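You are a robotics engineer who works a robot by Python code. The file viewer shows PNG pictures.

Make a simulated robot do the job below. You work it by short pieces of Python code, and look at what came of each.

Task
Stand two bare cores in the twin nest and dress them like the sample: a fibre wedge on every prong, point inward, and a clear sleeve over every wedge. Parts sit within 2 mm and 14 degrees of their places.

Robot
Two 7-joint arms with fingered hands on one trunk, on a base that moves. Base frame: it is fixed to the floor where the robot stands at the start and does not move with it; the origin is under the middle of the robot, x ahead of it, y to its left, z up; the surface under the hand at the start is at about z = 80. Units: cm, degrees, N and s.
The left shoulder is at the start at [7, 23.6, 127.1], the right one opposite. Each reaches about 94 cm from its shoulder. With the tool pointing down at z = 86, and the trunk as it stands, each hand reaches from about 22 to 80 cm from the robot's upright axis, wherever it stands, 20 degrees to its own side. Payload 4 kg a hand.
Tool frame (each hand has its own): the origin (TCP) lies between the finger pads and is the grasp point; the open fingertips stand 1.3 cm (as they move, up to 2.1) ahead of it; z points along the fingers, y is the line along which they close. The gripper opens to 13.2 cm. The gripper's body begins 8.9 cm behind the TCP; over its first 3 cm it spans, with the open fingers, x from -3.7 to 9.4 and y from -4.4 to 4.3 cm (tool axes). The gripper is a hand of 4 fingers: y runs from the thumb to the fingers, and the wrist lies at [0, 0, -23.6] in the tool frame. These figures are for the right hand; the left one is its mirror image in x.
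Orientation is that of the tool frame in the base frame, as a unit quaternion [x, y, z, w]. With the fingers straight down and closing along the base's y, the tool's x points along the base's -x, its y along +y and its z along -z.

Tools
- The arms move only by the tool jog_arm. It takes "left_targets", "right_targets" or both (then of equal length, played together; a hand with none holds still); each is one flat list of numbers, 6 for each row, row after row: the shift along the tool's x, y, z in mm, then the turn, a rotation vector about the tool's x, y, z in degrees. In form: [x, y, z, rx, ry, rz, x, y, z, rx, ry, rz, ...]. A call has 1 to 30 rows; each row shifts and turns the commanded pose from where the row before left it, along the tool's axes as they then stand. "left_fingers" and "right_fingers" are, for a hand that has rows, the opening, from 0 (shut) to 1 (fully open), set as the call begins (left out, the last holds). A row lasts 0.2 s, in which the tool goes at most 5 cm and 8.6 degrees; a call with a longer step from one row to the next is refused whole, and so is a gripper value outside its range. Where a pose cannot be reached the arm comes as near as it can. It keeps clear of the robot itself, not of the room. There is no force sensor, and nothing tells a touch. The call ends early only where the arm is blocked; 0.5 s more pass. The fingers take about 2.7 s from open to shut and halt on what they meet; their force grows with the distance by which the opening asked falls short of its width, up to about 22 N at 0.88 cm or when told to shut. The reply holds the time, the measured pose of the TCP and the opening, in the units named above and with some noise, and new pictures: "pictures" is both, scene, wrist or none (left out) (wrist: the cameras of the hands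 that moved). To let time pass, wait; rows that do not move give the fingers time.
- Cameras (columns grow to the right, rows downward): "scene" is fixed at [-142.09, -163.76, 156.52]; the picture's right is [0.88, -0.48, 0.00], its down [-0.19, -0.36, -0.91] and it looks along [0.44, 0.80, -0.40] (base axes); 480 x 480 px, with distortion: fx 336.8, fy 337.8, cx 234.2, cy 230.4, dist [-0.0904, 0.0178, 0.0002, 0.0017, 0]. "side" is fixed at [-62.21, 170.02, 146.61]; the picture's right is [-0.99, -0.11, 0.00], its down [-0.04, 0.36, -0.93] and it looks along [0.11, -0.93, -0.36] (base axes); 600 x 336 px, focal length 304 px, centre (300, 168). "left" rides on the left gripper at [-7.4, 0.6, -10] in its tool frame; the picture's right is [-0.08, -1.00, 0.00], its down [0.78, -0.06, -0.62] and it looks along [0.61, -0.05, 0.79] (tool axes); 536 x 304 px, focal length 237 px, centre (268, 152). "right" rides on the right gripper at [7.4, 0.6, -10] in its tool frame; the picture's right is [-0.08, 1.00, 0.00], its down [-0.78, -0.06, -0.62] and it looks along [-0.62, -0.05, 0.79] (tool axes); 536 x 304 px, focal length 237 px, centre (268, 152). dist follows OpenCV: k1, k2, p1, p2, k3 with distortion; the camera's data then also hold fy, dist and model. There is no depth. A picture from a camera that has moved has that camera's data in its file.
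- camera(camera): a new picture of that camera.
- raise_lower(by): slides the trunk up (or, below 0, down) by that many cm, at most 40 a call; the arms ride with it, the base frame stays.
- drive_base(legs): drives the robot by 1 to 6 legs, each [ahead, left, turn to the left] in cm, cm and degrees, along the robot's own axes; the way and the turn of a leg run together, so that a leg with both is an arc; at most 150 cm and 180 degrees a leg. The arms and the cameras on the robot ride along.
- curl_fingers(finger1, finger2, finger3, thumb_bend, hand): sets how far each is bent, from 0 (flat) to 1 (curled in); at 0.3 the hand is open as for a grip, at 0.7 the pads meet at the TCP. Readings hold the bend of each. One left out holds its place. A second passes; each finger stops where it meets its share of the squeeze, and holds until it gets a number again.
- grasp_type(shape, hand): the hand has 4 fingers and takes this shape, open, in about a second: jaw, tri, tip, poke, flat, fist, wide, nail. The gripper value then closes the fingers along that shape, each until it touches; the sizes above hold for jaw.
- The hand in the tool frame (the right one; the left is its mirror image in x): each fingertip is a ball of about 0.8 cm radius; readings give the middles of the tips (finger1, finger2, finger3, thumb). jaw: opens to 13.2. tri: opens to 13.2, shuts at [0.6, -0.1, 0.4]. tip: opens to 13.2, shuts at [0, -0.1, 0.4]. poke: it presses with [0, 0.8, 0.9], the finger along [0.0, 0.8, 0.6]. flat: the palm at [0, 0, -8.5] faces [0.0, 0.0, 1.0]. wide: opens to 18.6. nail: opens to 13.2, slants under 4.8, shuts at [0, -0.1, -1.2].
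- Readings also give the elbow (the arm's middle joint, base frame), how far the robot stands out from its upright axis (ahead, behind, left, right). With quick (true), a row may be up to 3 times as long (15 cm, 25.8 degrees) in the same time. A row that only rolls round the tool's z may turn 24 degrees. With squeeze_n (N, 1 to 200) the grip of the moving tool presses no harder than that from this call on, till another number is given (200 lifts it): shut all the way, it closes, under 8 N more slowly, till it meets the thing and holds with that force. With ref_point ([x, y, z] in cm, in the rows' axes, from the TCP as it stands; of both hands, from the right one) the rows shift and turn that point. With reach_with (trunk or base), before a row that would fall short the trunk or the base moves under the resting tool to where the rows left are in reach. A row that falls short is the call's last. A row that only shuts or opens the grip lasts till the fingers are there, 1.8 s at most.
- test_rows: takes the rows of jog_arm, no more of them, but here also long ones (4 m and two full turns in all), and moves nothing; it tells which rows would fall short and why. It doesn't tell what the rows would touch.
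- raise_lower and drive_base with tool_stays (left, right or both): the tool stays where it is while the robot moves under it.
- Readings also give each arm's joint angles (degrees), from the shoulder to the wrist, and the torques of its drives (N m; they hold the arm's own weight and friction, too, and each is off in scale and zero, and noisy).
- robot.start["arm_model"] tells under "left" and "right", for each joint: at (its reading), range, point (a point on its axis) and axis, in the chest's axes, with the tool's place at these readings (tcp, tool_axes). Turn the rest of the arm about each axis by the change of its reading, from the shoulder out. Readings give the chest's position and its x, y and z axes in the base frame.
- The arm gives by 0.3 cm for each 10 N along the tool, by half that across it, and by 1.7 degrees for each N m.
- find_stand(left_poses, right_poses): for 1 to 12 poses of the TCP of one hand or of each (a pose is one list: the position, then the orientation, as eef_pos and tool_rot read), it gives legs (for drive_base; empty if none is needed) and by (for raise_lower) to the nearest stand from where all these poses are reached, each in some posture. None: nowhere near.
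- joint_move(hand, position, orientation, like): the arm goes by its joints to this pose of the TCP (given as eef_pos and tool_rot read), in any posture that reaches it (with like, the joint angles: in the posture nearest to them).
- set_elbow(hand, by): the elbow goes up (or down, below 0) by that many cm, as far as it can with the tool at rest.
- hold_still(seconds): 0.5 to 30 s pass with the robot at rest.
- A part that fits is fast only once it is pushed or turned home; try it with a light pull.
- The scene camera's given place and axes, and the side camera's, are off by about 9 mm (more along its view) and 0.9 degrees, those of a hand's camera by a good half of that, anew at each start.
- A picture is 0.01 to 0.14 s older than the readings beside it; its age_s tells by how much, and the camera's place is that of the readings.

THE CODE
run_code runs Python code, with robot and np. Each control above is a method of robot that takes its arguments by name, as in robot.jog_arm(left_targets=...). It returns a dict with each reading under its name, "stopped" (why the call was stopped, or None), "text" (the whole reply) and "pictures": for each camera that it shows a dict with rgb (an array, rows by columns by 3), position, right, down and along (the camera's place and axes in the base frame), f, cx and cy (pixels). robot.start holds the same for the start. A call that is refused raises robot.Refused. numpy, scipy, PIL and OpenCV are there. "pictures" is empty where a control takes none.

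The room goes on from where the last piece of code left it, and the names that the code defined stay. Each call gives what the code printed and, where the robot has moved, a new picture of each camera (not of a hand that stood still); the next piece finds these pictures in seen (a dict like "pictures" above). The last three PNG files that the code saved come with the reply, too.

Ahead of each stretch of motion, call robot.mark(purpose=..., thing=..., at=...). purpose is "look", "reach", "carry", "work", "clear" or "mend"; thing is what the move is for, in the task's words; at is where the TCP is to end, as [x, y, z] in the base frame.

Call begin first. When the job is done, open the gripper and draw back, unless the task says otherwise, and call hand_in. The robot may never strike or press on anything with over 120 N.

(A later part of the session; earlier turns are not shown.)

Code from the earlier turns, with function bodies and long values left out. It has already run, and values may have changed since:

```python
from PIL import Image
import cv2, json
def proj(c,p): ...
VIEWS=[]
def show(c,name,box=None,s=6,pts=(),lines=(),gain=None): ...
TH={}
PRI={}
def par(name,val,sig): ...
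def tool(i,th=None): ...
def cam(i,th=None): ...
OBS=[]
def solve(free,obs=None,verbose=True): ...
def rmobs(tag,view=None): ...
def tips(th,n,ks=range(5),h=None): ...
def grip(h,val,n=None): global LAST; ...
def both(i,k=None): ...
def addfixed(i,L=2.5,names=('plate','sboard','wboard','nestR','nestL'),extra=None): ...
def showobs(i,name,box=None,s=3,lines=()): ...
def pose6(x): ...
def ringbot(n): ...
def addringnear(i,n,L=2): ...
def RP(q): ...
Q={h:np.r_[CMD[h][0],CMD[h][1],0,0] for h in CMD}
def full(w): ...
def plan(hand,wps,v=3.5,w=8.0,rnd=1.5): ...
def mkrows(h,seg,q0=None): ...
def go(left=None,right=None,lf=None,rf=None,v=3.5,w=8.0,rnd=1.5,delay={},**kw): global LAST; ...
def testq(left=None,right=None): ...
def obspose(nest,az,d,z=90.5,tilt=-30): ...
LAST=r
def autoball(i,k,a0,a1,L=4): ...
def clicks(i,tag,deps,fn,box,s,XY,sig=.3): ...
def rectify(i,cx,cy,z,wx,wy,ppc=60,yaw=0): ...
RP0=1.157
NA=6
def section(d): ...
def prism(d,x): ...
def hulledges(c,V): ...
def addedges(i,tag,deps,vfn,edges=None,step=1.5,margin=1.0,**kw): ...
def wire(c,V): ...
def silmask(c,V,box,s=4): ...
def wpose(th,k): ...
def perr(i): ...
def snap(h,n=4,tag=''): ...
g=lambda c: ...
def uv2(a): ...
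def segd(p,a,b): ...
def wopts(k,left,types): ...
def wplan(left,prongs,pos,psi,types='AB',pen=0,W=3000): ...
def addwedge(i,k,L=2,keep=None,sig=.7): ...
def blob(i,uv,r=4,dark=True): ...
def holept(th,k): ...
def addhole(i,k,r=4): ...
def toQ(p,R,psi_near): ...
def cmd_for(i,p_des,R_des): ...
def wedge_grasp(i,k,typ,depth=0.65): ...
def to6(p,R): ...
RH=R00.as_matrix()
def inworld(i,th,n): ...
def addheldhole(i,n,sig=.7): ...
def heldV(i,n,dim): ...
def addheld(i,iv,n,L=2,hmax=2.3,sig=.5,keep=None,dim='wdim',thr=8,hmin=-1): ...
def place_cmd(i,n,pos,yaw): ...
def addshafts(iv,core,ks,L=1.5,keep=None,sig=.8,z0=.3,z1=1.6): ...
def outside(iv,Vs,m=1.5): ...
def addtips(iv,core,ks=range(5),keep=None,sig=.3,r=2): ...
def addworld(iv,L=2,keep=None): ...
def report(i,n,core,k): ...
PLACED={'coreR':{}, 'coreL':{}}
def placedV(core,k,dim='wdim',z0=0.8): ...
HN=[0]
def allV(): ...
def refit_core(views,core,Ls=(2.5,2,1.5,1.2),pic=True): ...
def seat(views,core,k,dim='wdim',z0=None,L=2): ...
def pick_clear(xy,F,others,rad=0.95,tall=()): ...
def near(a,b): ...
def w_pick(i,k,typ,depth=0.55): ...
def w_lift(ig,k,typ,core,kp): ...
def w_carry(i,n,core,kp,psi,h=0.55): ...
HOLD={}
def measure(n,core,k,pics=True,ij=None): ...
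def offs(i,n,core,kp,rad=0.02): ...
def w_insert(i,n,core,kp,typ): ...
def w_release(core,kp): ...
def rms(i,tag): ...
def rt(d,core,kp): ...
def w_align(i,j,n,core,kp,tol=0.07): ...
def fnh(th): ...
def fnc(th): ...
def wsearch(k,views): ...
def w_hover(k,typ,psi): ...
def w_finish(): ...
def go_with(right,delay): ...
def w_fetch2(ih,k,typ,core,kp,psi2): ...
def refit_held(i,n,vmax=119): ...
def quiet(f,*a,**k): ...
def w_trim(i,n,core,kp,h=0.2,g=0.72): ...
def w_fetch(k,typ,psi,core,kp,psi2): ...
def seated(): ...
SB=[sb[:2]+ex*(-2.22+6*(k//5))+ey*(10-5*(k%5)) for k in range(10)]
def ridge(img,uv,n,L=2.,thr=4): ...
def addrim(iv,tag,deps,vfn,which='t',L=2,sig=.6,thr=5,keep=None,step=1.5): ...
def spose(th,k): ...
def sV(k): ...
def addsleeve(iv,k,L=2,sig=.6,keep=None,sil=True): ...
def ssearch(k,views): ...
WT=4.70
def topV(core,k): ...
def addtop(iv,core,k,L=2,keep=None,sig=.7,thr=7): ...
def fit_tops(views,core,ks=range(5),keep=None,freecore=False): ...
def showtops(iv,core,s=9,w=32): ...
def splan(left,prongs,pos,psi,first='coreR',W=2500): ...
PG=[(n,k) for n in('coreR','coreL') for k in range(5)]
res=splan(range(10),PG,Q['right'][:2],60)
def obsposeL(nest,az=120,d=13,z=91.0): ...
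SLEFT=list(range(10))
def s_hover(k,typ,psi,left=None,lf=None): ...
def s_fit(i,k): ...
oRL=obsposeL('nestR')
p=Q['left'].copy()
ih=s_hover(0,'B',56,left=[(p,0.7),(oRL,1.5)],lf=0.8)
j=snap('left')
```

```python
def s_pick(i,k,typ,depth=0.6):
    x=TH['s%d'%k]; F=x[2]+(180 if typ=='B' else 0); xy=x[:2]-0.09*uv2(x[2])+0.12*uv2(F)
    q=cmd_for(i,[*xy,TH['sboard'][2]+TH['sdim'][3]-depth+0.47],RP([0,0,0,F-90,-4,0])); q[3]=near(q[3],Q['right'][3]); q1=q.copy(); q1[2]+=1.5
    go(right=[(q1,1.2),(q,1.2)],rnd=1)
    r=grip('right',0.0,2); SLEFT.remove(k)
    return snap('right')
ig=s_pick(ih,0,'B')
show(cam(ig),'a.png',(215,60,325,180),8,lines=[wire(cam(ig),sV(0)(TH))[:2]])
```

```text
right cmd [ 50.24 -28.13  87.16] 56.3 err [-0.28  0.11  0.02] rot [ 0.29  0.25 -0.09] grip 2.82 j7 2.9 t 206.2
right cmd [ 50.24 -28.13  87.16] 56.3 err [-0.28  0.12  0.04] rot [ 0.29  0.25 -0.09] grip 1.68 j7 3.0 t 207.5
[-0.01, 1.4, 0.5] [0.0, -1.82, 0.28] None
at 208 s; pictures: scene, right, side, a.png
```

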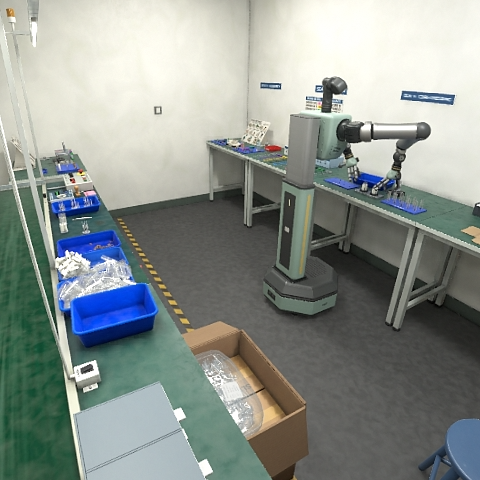

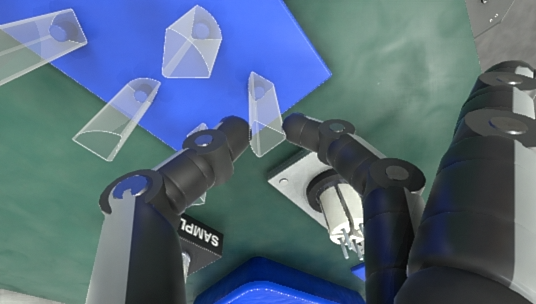

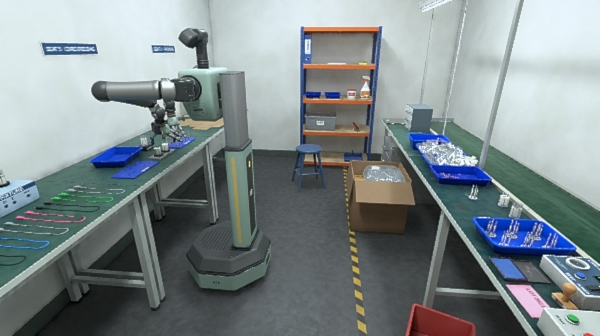

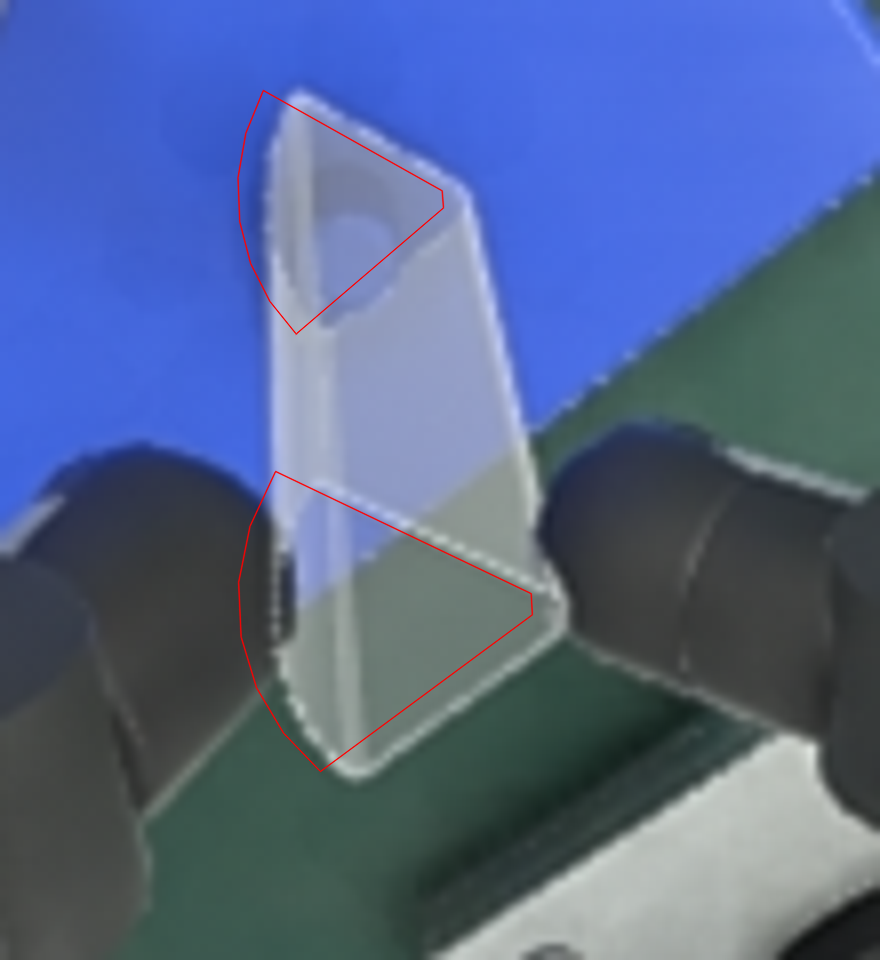

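```python
import inspect
print(SLEFT, TH['sboard'], TH['plate'], TH['sdim'], RP0, NA)
i=ig
for L in (4,3,2,1.5):
    addfixed(i,L=L,names=('sboard','plate'))
    for m in SLEFT:
        uv=proj(cam(i),[[*TH['s%d'%m][:2],87.3]])[0]
        if 15<uv[0]<520 and 5<uv[1]<250: addsleeve(i,m,L,sig=1.5,sil=False)
    solve(['v%d'%i],obs=[o for o in OBS if o['view']==i],verbose=False)
perr(i)
print([(o['tag'],len(o['e']),round(float(np.sqrt(np.mean(o['fn'](TH,cam(i))**2))),2)) for o in OBS if o['view']==i])
show(cam(i),'a.png',None,2,lines=[wire(cam(i),sV(m)(TH))[:2] for m in range(10)])
show(cam(i),'b.png',(220,70,320,200),7,lines=[wire(cam(i),sV(0)(TH))[:2]])
show(cam(i),'c.png',(220,70,320,200),7)
```

```text
[1, 2, 3, 4, 5, 6, 7, 8, 9] [ 52.76 -38.21  80.72   1.21  13.45  25.99] [ 51.14 -10.68  81.18   1.2    8.43  19.98] [0.14 0.02 1.99 6.57] 1.157 6
161 right cmd [-0.14  0.05 -0.02] read [ 0.14 -0.07 -0.06] campl [ 0.08 -0.08 -0.03] rot [ 0.31  0.11 -0.15]
[('sboard', 15, 0.65), ('plate', 11, 0.19), ('s1r', 103, 0.17), ('s6r', 75, 0.32)]
at 208 s; pictures: a.png, b.png, c.png
```

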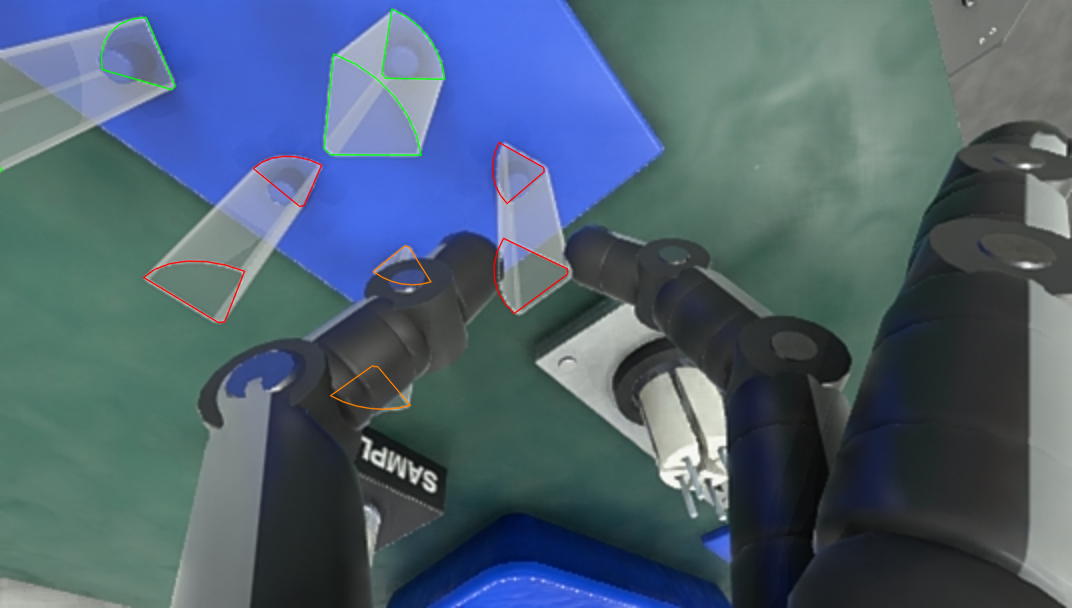

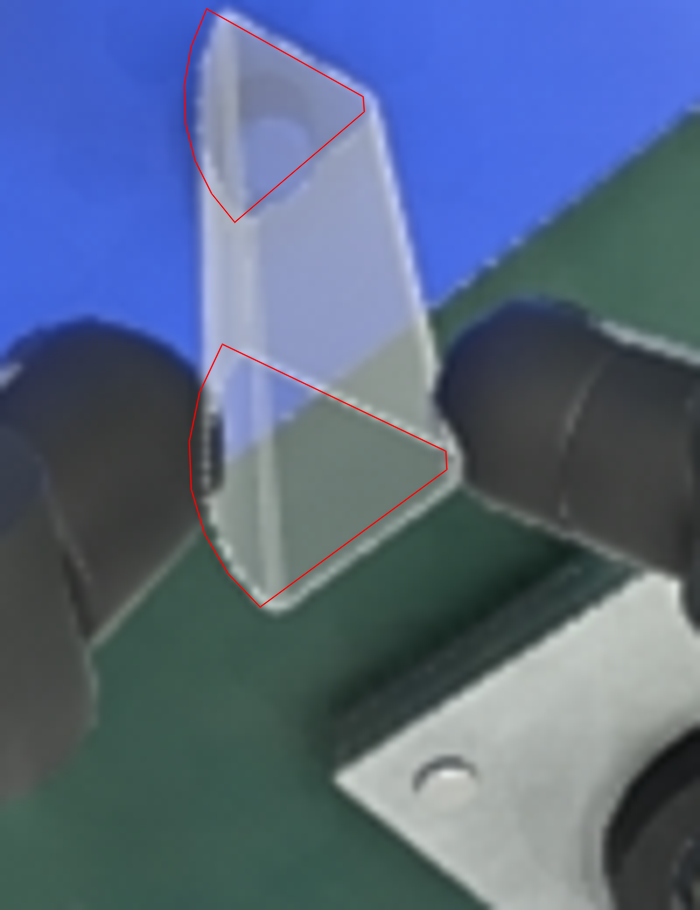

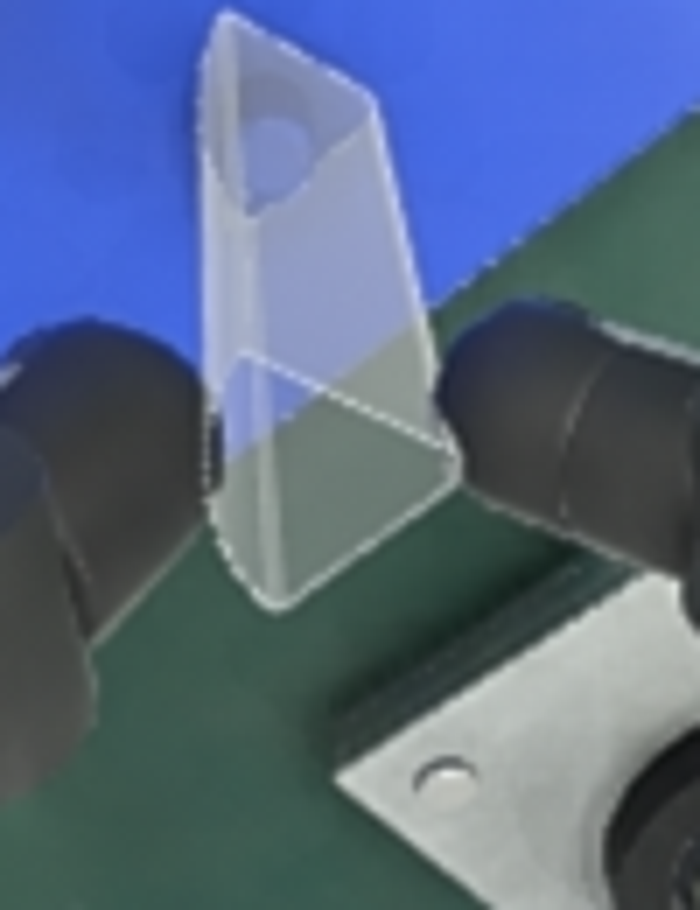

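```python
def addheldS(i,iv,n,L=2,keep=None,sig=.6,hmax=9,which='t',thr=6):
    deps=[n,'sdim']+(['v%d'%i] if iv!=i else [])
    p,R=inworld(i,TH,n)
    k=lambda uv,P:((P-p)@R[:,2]<hmax)&(keep(uv,P) if keep else True)
    vfn=heldV(i,n,'sdim')
    def vout(th):
        d=th['sdim']+[-0.02/np.sin(np.radians(36))*0-0.02,-0.02,0.02,0]; return heldV(i,n,'x')({**th,'x':d})
    if which: addrim(iv,n+'r',deps,vfn,which,L,sig,keep=k)
    addedges(iv,n+'e',deps,vout,L=L,keep=k,thr=thr,sig=sig,step=1.2)
def s_inhand(i,n,Ls=(3.5,2,1.5,1.2),pic='b.png'):
    def kp(uv,P):
        p,R=inworld(i,TH,n); h=(P-p)@R[:,2]
        return (h<4.0)|(h>6.5)
    for L in Ls:
        addheldS(i,i,n,L,keep=kp)
        s=solve([n],obs=[o for o in OBS if o['view']==i and o['tag'].startswith(n)],verbose=False)
    print('in hand',n,np.round(TH[n],3).tolist(),'+-',np.round(s[n],3).tolist(),rms(i,n+'r'),rms(i,n+'e'))
    if pic:
        V=heldV(i,n,'sdim')(TH)
        im=np.hstack([show(cam(i),None,(232,60,302,170),7),show(cam(i),None,(232,60,302,170),7,pts=[o['e'] for o in OBS if o['view']==i and o['tag'].startswith(n)],lines=[wire(cam(i),V)[:2]])])
        Image.fromarray(im).save(pic)
def s_grip(ig,k,pic='b.png'):
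    p,R=tool(ig); R=R@RH.T; pw,Rw=pose6(spose(TH,k)); x0=to6(R.T@(pw-p),R.T@Rw)
    HN[0]+=1; n='h%d_'%HN[0]
    par(n,x0,np.array([.25,.3,.15,8,4,4])); print('expected',np.round(x0,3).tolist()); s_inhand(ig,n,pic=pic); return n
n0=s_grip(ig,0,'a.png')
def s_lift(ig,n0,core,kp,z=95.2):
    tgt=tips(TH,core,[kp])[0]
    robot.mark(purpose='carry',thing='clear sleeve',at=[float(tgt[0]),float(tgt[1]),89.6])
    q=Q['right'].copy(); q[2]+=1.5; q2=q.copy(); q2[2]=z
    go(right=[(q,0.9),(q2,2.5)],rnd=1.5); i=snap('right')
    HN[0]+=1; n='h%d_'%HN[0]; par(n,TH[n0],np.array([.3,.3,.15,8,4,4])); s_inhand(i,n)
    HOLD['view']=i
    return i,n
i,n=s_lift(ig,n0,'coreR',4)
```

```text
expected [-0.003, -0.73, -6.386, -89.994, -4.203, 0.059]
in hand h14_ [-0.024, -0.577, -6.282, -90.588, -3.914, 0.188] +- [0.017, 0.009, 0.034, 0.401, 0.088, 0.161] (66, 0.25889978108392586) (128, 0.3830386559786762)
right cmd [ 50.24 -28.13  95.2 ] 56.3 err [-0.19 -0.04  0.3 ] rot [ 0.4   0.05 -0.1 ] grip 1.6 j7 5.5 t 209.2
in hand h15_ [-0.006, -0.613, -6.307, -90.097, -4.586, 0.096] +- [0.018, 0.008, 0.035, 0.409, 0.084, 0.164] (65, 0.24068253049779462) (127, 0.4350110758776931)
at 209 s; pictures: scene, right, side, a.png, b.png
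```

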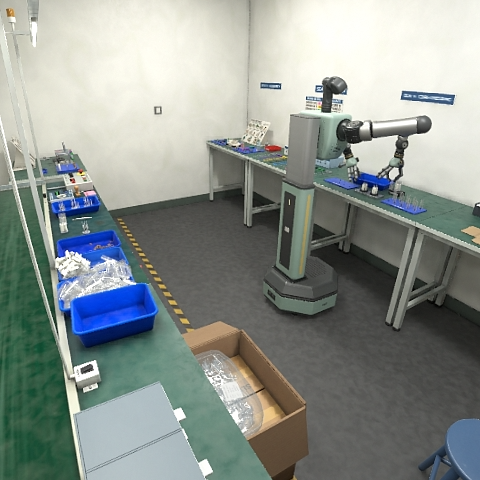

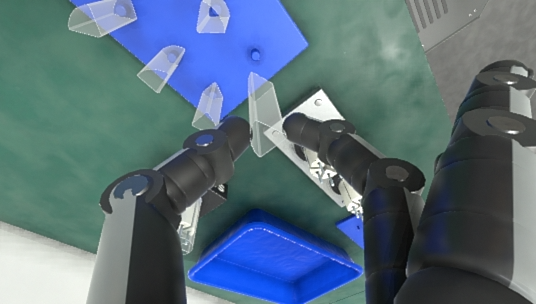

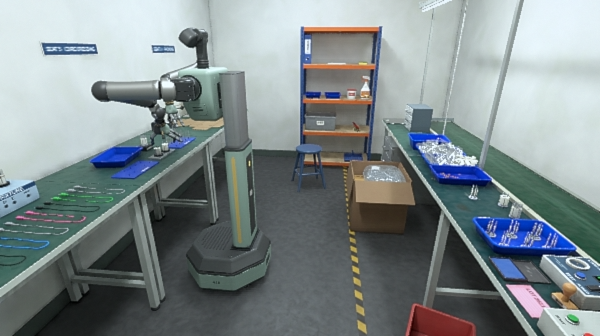

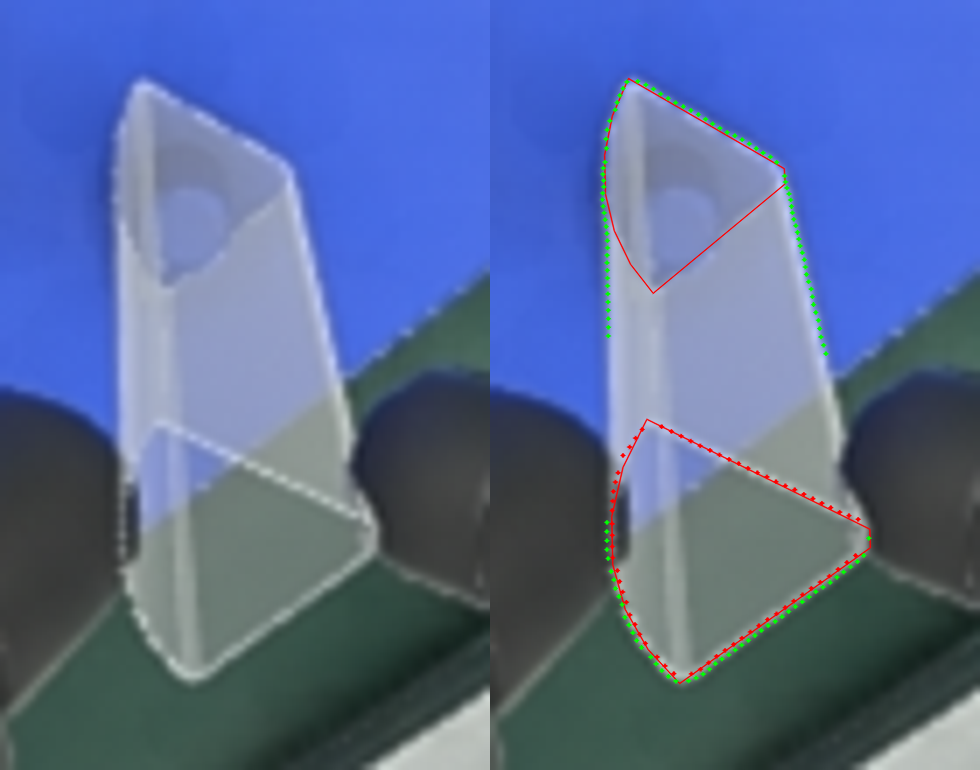

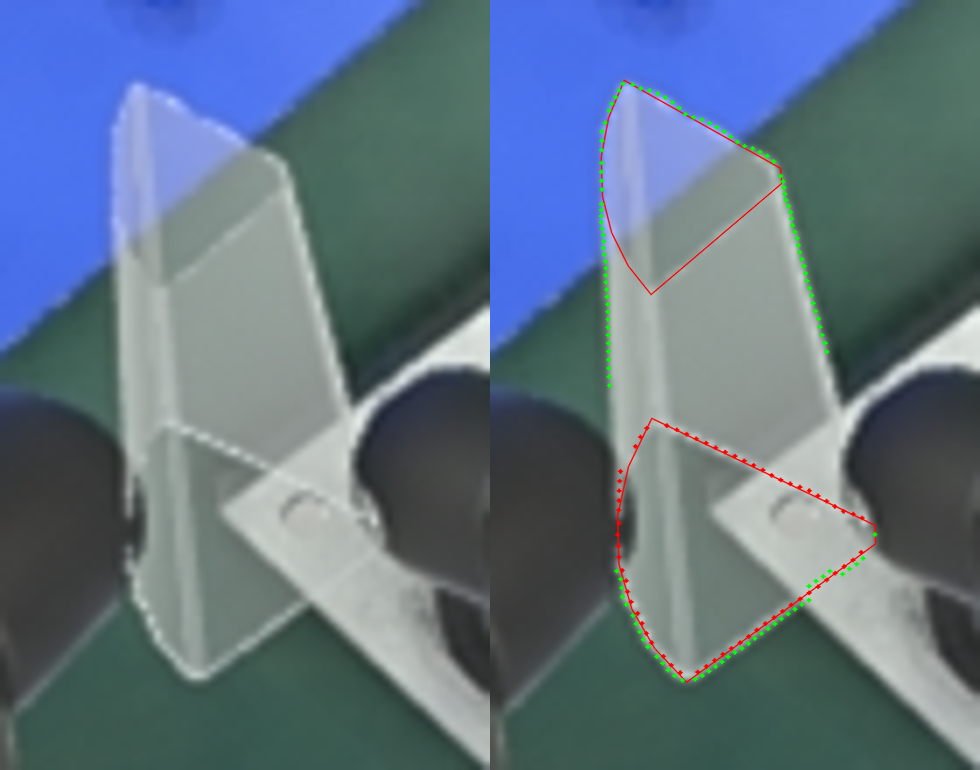

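```python
def s_target(core,kp,out=0.0,fy=1.0):
    x=TH['t%s%d'%(core,kp)]; a=TH[core][3]+72*kp; t=tips(TH,core,[kp],h=WT)[0]
    xy=t[:2]+x[0]*uv2(a)+x[1]*uv2(a+90)-0.055*uv2(a+x[2])+out*uv2(a)
    return np.r_[xy,t[2]],a+x[2]*fy
def s_carry(i,n,core,kp,psi,h=0.5,out=0.0,fy=0.8,err=(-0.12,0.03,0.08)):
    tgt,yaw=s_target(core,kp,out,fy); q=place_cmd(i,n,tgt+[0,0,h],yaw); q[3]=near(q[3],psi)
    c=VIEWS[i]; e=tool(i)[0]-c['q'][:3]; q[:3]+=e-np.array(err)
    p=Q['right'].copy(); d=q[:2]-p[:2]; d/=np.linalg.norm(d)
    q1=q.copy(); q1[2]+=WT*0+(88.9-tgt[2]-h); q2=q.copy(); q2[2]+=1.9-h
    q1[:2]-=d*0.3
    print(np.round(q,2))
    go(right=[q1,(q2,0.7),(q,0.7)],v=3.0,rnd=1.5)
    return snap('right'),snap('left')
PRI[n][0][2]=-6.38; PRI[n][1][2]=0.03; s_inhand(i,n,Ls=(1.5,1.2),pic=None)
i,j=s_carry(i,n,'coreR',4,89)
def s_pics(i,j,n,core,name='a.png',ov=True):
    V=heldV(i,n,'sdim')(TH); m=proj(cam(j),tips(TH,core,h=WT).mean(0))[0].astype(int); m2=proj(cam(i),tips(TH,core,h=WT).mean(0))[0].astype(int)
    L=lambda iv:[wire(cam(iv),V)[:2],[wire(cam(iv),topV(core,k)(TH))[1] for k in range(5)]] if ov else []
    a=show(cam(i),None,(m2[0]-35,m2[1]-35,m2[0]+35,m2[1]+45),10,lines=L(i)); b=show(cam(j),None,(m[0]-35,m[1]-50,m[0]+35,m[1]+30),10,lines=L(j))
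    Image.fromarray(np.hstack([a,b])).save(name)
s_pics(i,j,n,'coreR'); s_pics(i,j,n,'coreR','b.png',False)
```

```text
in hand h15_ [0.013, -0.619, -6.36, -90.111, -4.6, 0.264] +- [0.015, 0.008, 0.023, 0.424, 0.085, 0.146] (65, 0.27618522888869423) (125, 0.4230769235056223)
[ 52.43 -15.4   93.09  88.98  -4.54   0.11]
right cmd [ 52.43 -15.4   93.09] 89.0 err [-0.28 -0.01  0.04] rot [ 0.07  0.16 -0.04] grip 1.6 j7 -10.9 t 211.2
at 211 s; pictures: scene, right, side, a.png, b.png
```

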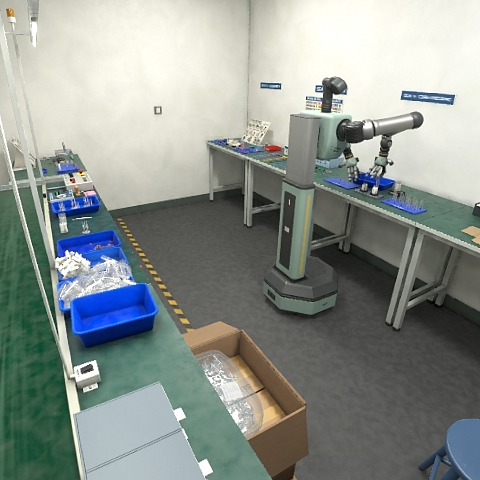

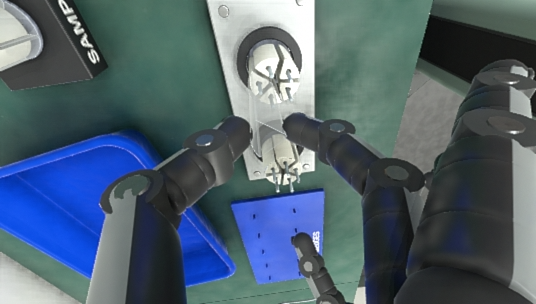

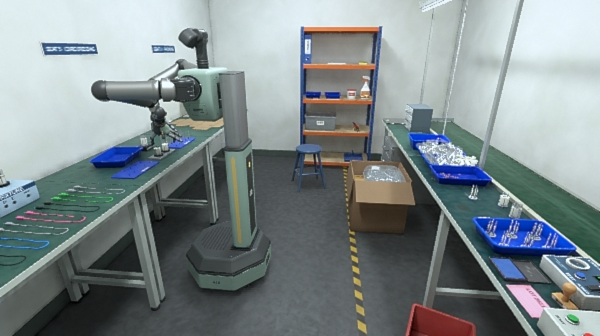

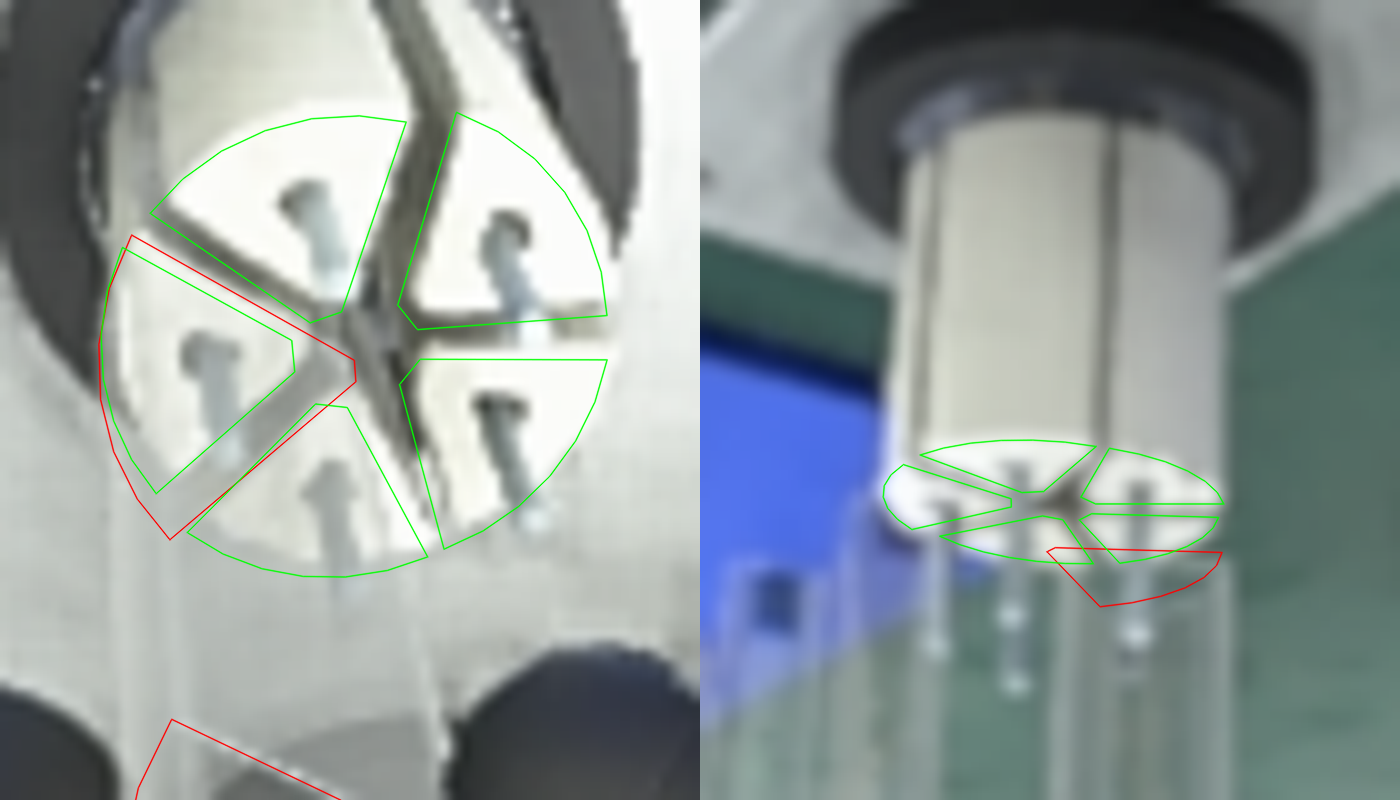

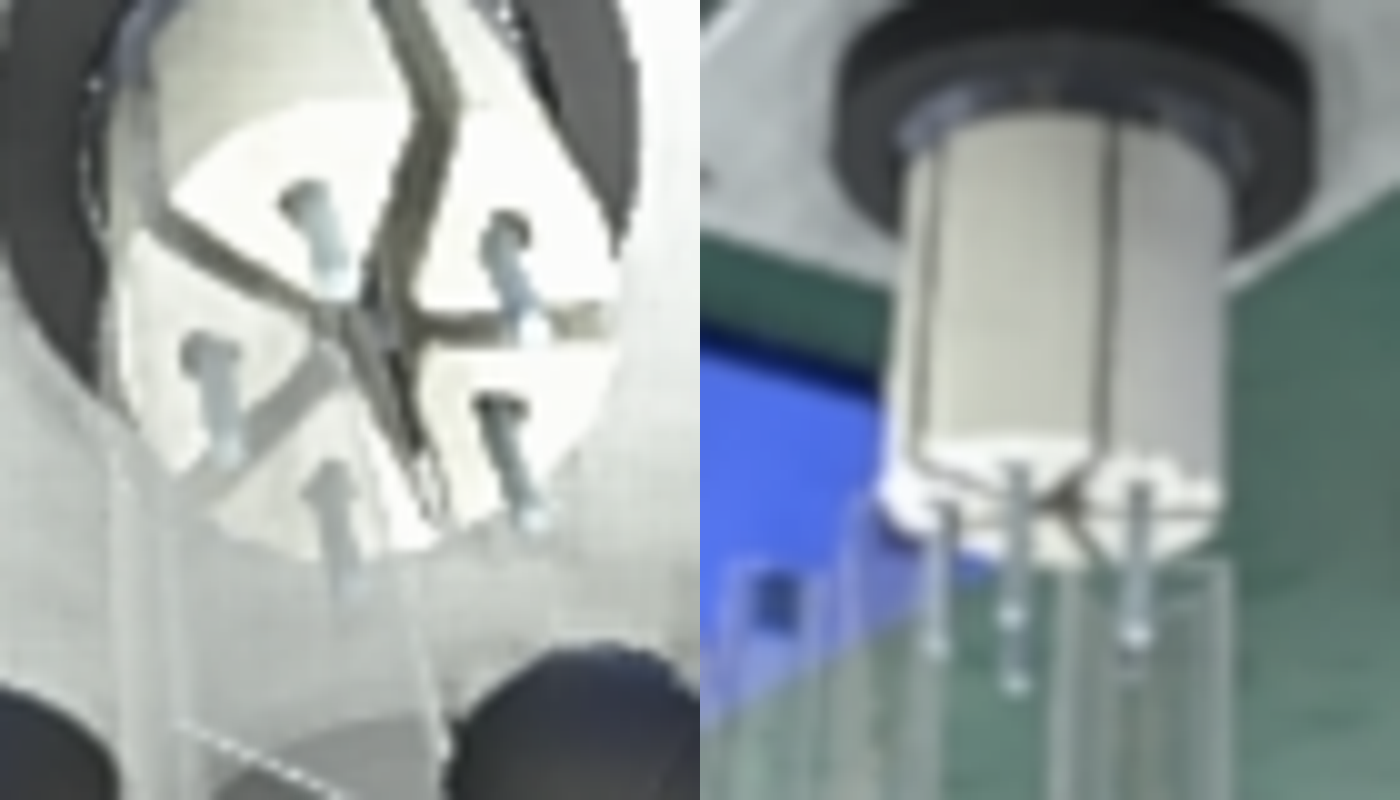

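```python
SPL={'coreR':[], 'coreL':[]}
def slV(core,k):
    a=TH[core][3]+72*k; t=tips(TH,core,[k],h=0)[0]; return prism(TH['sdim'],[*t,a,0,0])
def allVS(): return allV()+[slV(c_,k) for c_ in SPL for k in SPL[c_]]
def s_off(i,n,core,kp):
    p,R=inworld(i,TH,n); tgt,yaw=s_target(core,kp); x=to6(p,R)
    return p-tgt,(x[3]-yaw+180)%360-180,x[4:]
def s_measure(n,core,kp,ij=None,pics=True,useleft=True):
    i,j=ij or (snap('right'),snap('left'))
    PRI[core]=(TH[core].copy(),np.array([.03,.03,.01,1.0]))
    tn=['t%s%d'%(core,k) for k in range(5)]
    for t in tn: PRI[t]=(TH[t].copy(),np.array([.03,.03,2]))
    def kp_top(uv,P):
        p,R=inworld(i,TH,n); h=(P-p)@R[:,2]; return h>6.5
    for rep in range(4):
        L=[3.5,2,1.5,1.3][rep]; V=heldV(i,n,'sdim')(TH); Vs=[V]+allVS()
        addworld(i,max(L,1.5),outside(i,Vs)); addworld(j,max(L,1.5),outside(j,Vs))
        addtips(j,core)
        if rep>0:
            addshafts(j,core,range(5),L=1,z0=.2,z1=.9,keep=outside(j,[V]))
            for k in range(5): addtop(i,core,k,L,thr=6)
            addrim(i,n+'r',[n,'sdim'],heldV(i,n,'sdim'),'t',1.5,.6,thr=8)
            if useleft: addheldS(i,j,n,min(L,2),keep=both(j,outside(j,allV(),1.0)),hmax=4.5,which='',sig=1.0,thr=4)
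        s=solve(['v%d'%i,'v%d'%j,n,core]+(tn if rep>1 else []),obs=[o for o in OBS if o['view'] in (i,j) or o['tag'].startswith(n)],verbose=False)
    d,dy,tl=s_off(i,n,core,kp)
    print('off',np.round(d,3).tolist(),'rt',np.round(rt(d,core,kp),3).tolist(),'yaw %.1f'%dy,'tilt',np.round(tl,1).tolist(),'| hand',np.round(TH[n],2).tolist(),'core',np.round(TH[core],3).tolist(),'top',np.round(TH[tn[kp]],2).tolist())
    print({(o['view'],o['tag']):(len(o['e']),round(float(np.sqrt(np.mean(o['fn'](TH,cam(o['view']))**2))),2)) for o in OBS if (o['view'] in(i,j) and core in o['tag']) or o['tag'].startswith(n)})
    if pics:
        V=heldV(i,n,'sdim')(TH); m=proj(cam(j),tips(TH,core,h=WT).mean(0))[0].astype(int); m2=proj(cam(i),tips(TH,core,h=WT).mean(0))[0].astype(int)
        L=lambda iv:[wire(cam(iv),V)[:2],[wire(cam(iv),topV(core,k)(TH))[1] for k in range(5)]]
        a=show(cam(i),None,(m2[0]-35,m2[1]-35,m2[0]+35,m2[1]+45),10,lines=L(i)); b=showobs(j,None,(m[0]-35,m[1]-30,m[0]+35,m[1]+50),10,lines=L(j))
        Image.fromarray(np.hstack([a,b])).save('a.png')
    return i,j
i,j=s_measure(n,'coreR',4,(i,j)); perr(i); perr(j)
show(cam(j),'b.png',None,2,lines=[wire(cam(j),heldV(i,n,'sdim')(TH))]);
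```

```text
off [0.01, 0.055, 0.504] rt [0.007, 0.056] yaw -1.7 tilt [-0.2, 0.0] | hand [0.01, -0.62, -6.35, -90.02, -4.61, 0.17] core [51.205, -15.254, 81.58, 68.192] top [0.08, 0.0, 4.44]
{(162, 'h15_r'): (65, 0.24), (162, 'h15_e'): (125, 0.44), (164, 'tipscoreR'): (5, 0.5), (164, 'shcoreR'): (29, 0.43), (163, 'tcoreR0'): (37, 0.33), (163, 'tcoreR1'): (34, 0.34), (163, 'tcoreR2'): (35, 0.29), (163, 'tcoreR3'): (44, 0.17), (163, 'tcoreR4'): (35, 0.3), (163, 'h15_r'): (50, 0.23), (164, 'h15_e'): (70, 0.18)}
163 right cmd [-0.13  0.11  0.08] read [0.14 0.12 0.04] campl [ 0.09  0.01 -0.04] rot [ 0.07  0.07 -0.02]
164 left cmd [-0.07  0.02  0.16] read [-0.06 -0.03 -0.02] campl [ 0.08  0.09 -0.13] rot [0.3  0.23 0.03]
at 211 s; pictures: a.png, b.png
```

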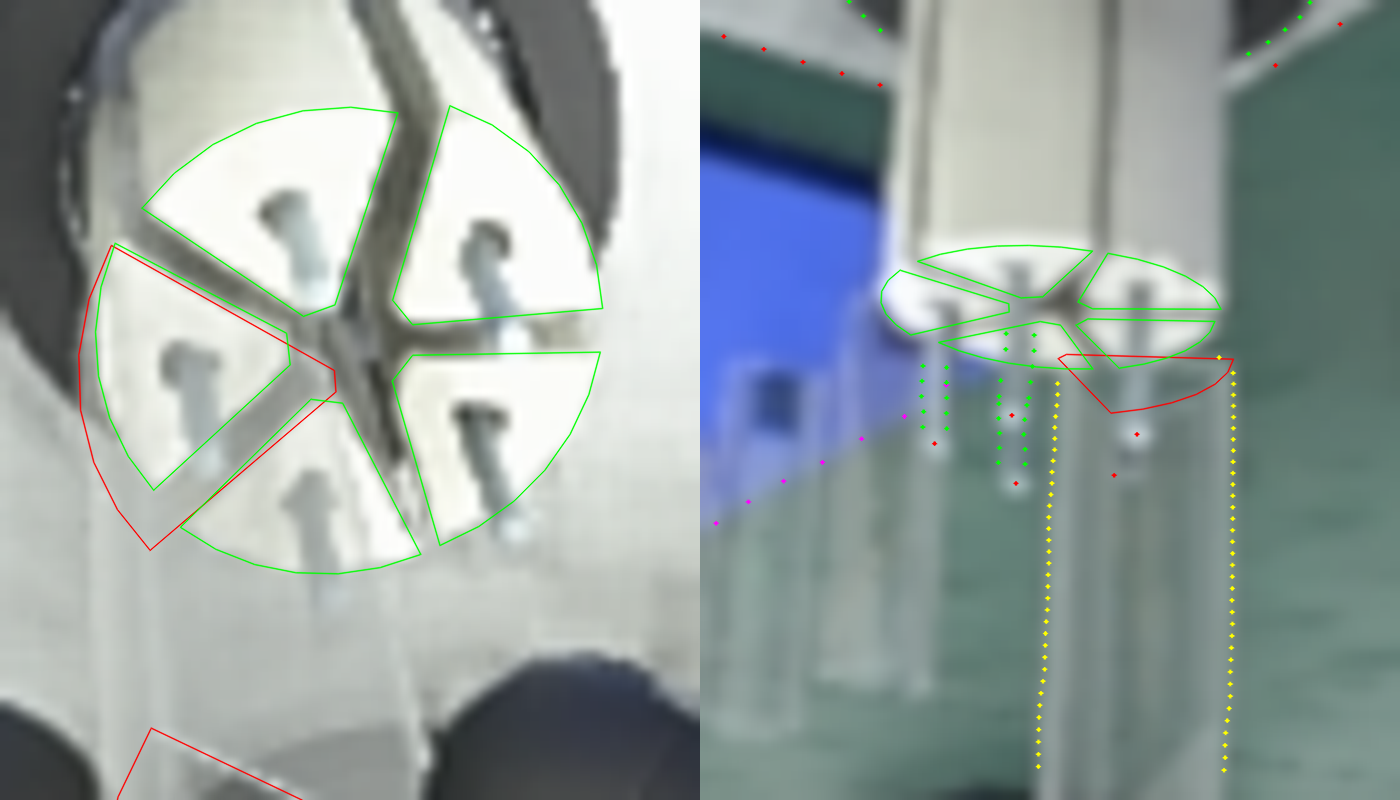

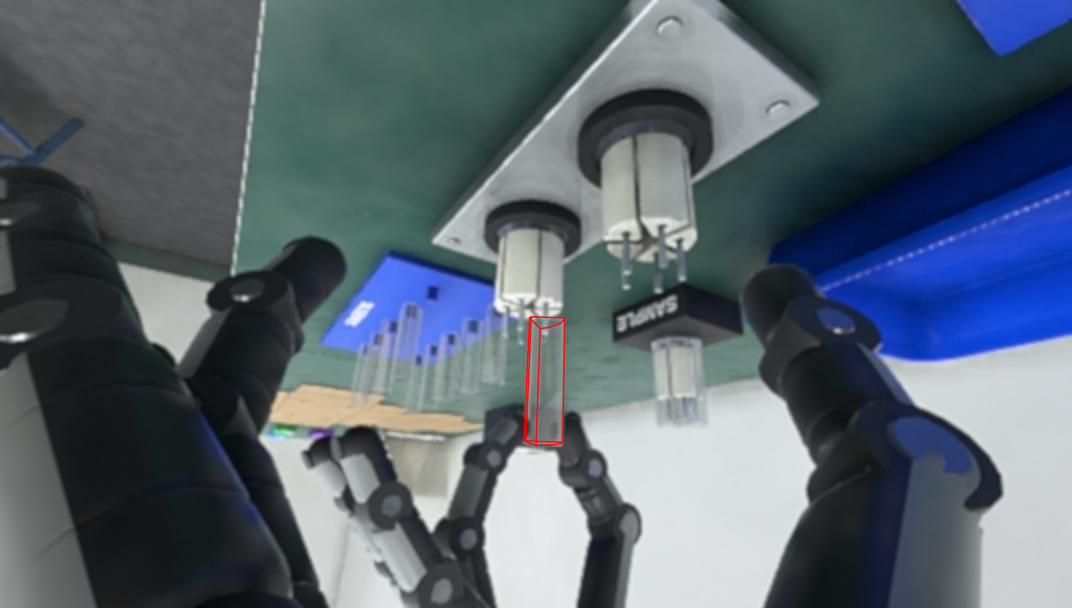

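```python
def s_clear(i,n,core,kp,shift=(0,0)):
    V=heldV(i,n,'sdim')(TH); m=len(V)//2; S=(V[:m,:2]+shift).astype(np.float32); W=topV(core,kp)(TH)[m:,:2]
    return min(cv2.pointPolygonTest(S*100,(float(a*100),float(b*100)),True)/100 for a,b in W)-0.02
print(s_clear(i,n,'coreR',4), s_clear(i,n,'coreR',4,(-.01,-.055)))
def s_slip(i,n):
    """pose of the held sleeve from its top rim alone in view i, against the earlier fit"""
    par('tmp',TH[n],np.array([.3,.3,.5,8,3,3]))
    for L in (4,2.5,1.5):
        addrim(i,'tmpr',['tmp','sdim'],heldV(i,'tmp','sdim'),'t',L,.6,thr=8)
        solve(['tmp'],obs=[o for o in OBS if o['tag']=='tmpr'],verbose=False)
    V0=heldV(i,n,'sdim')(TH); V1=heldV(i,'tmp','sdim')(TH); m=len(V0)//2
    d=(proj(cam(i),V1[m:])-proj(cam(i),V0[m:])).mean(0); print('rim moved px',np.round(d,2),'yaw %.1f'%(TH['tmp'][3]-TH[n][3]),rms(i,'tmpr')); rmobs('tmpr'); return np.linalg.norm(d)
d,dy,tl=s_off(i,n,'coreR',4)
q=Q['right'].copy(); q[:2]-=d[:2]*0.8; q[2]-=0.3; q2=q.copy(); q2[2]=Q['right'][2]-d[2]-0.7
go(right=[(q,0.2),(q2,0.3)],rnd=1)
i=snap('right'); j=snap('left'); s_slip(i,n); s_pics(i,j,n,'coreR'); s_pics(i,j,n,'coreR','b.png',False)
```

```text
0.05786499685923151 0.0962977193821923
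right cmd [ 52.42 -15.44  91.88] 89.0 err [-0.17  0.09 -0.  ] rot [ 0.07  0.16 -0.04] grip 1.58 j7 -11.4 t 212.8
rim moved px [0.54 0.32] yaw -4.7 (54, 0.7189881137399715)
at 213 s; pictures: scene, right, side, a.png, b.png
```

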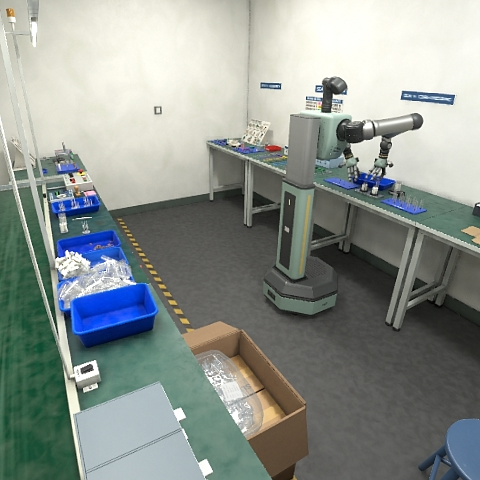

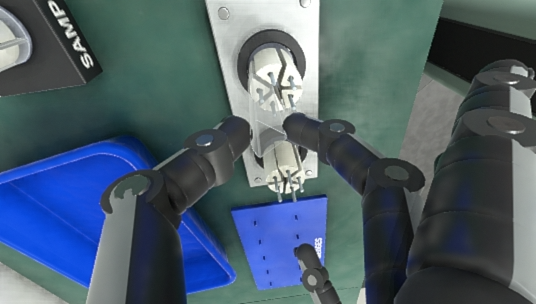

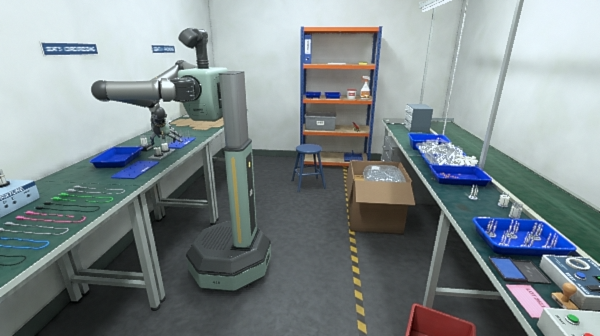

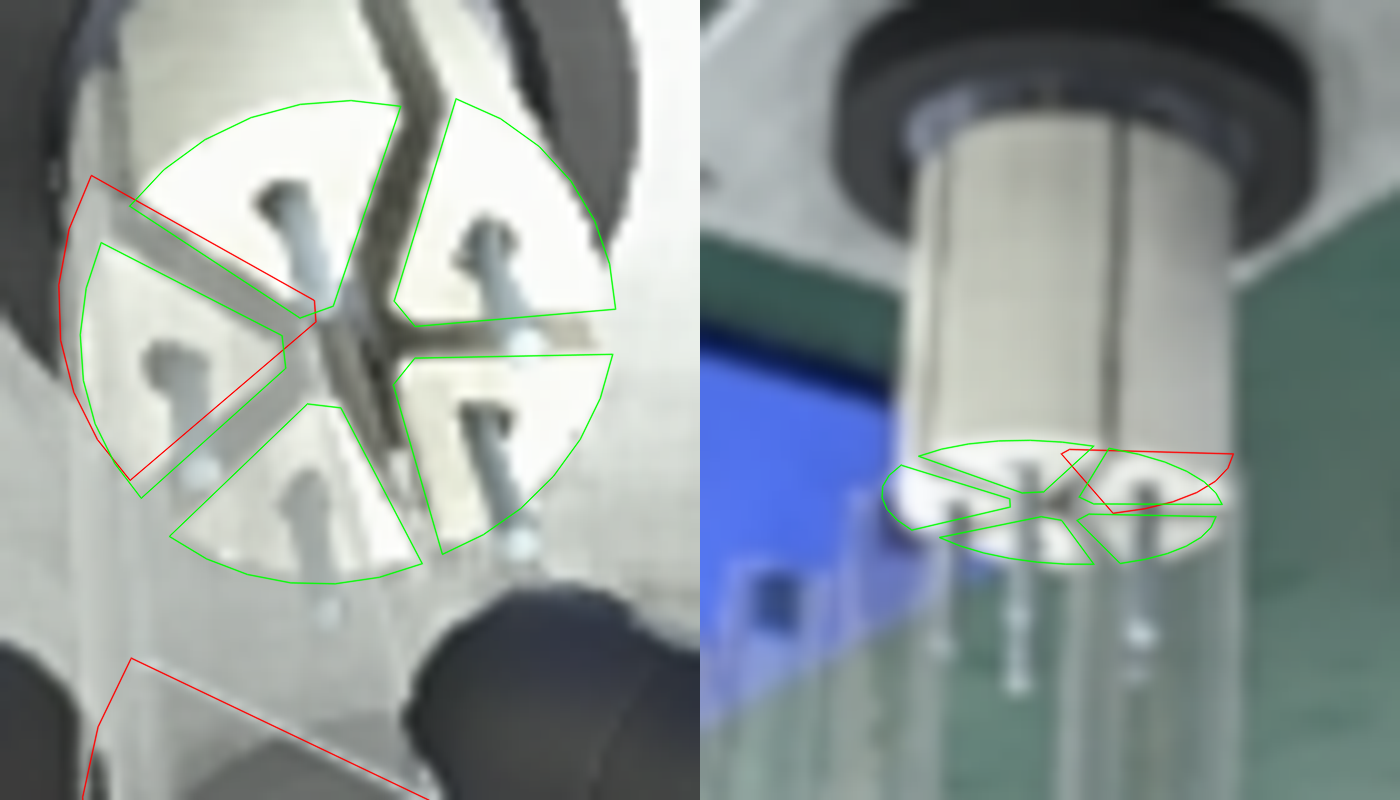

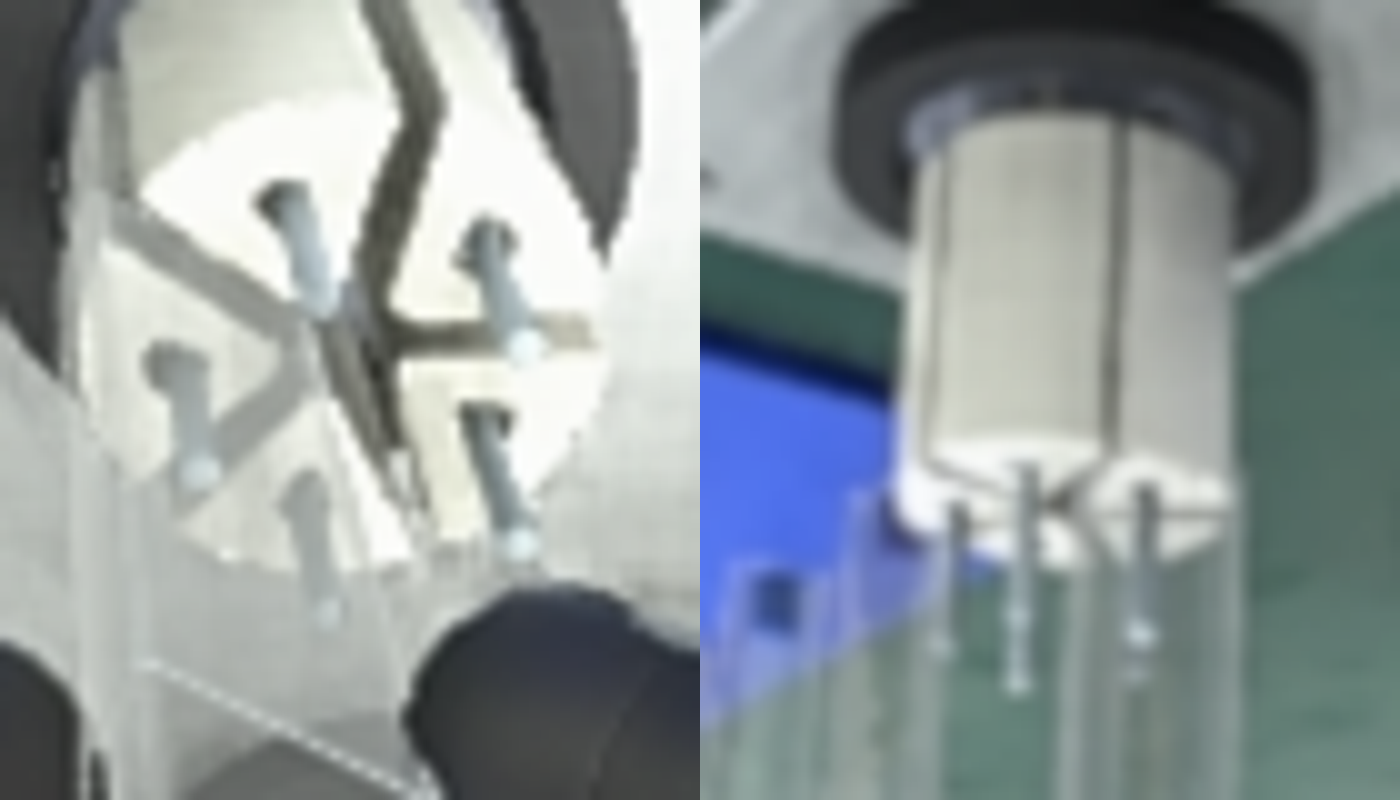

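```python
c0=TH['coreR'].copy(); h0=TH[n].copy()
i,j=s_measure(n,'coreR',4,(i,j)); perr(i); perr(j)
m=proj(cam(j),tips(TH,'coreR',h=WT).mean(0))[0].astype(int)
Image.fromarray(np.hstack([show(cam(v),None,(m[0]-28,m[1]-55,m[0]+28,m[1]+30),10,gain=(60,255)) for v in (164,j)])).save('b.png')
Image.fromarray(np.hstack([show(cam(v),None,(240,50,310,165),7,gain=(100,255),lines=[wire(cam(v),heldV(v,n,'sdim')(TH))[1:2]]) for v in (163,i)])).save('c.png')
```

```text
off [-0.006, 0.031, -0.696] rt [-0.008, 0.031] yaw -1.0 tilt [-0.1, -0.0] | hand [0.02, -0.62, -6.34, -90.29, -4.65, 0.1] core [51.252, -15.234, 81.578, 67.956] top [0.12, 0.02, 3.71]
{(162, 'h15_r'): (65, 0.25), (162, 'h15_e'): (125, 0.44), (163, 'h15_r'): (50, 0.25), (164, 'h15_e'): (70, 0.18), (166, 'tipscoreR'): (5, 0.18), (166, 'shcoreR'): (24, 0.51), (165, 'tcoreR0'): (33, 0.38), (165, 'tcoreR1'): (31, 0.36), (165, 'tcoreR2'): (36, 0.24), (165, 'tcoreR3'): (49, 0.21), (165, 'tcoreR4'): (37, 0.45), (165, 'h15_r'): (62, 0.35), (166, 'h15_e'): (56, 0.34)}
165 right cmd [-0.07  0.16  0.07] read [0.1  0.07 0.08] campl [ 0.03  0.   -0.14] rot [0.07 0.05 0.  ]
166 left cmd [-0.09  0.02  0.17] read [-0.07 -0.02  0.  ] campl [ 0.08  0.09 -0.12] rot [0.32 0.23 0.03]
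at 213 s; pictures: a.png, b.png, c.png
```

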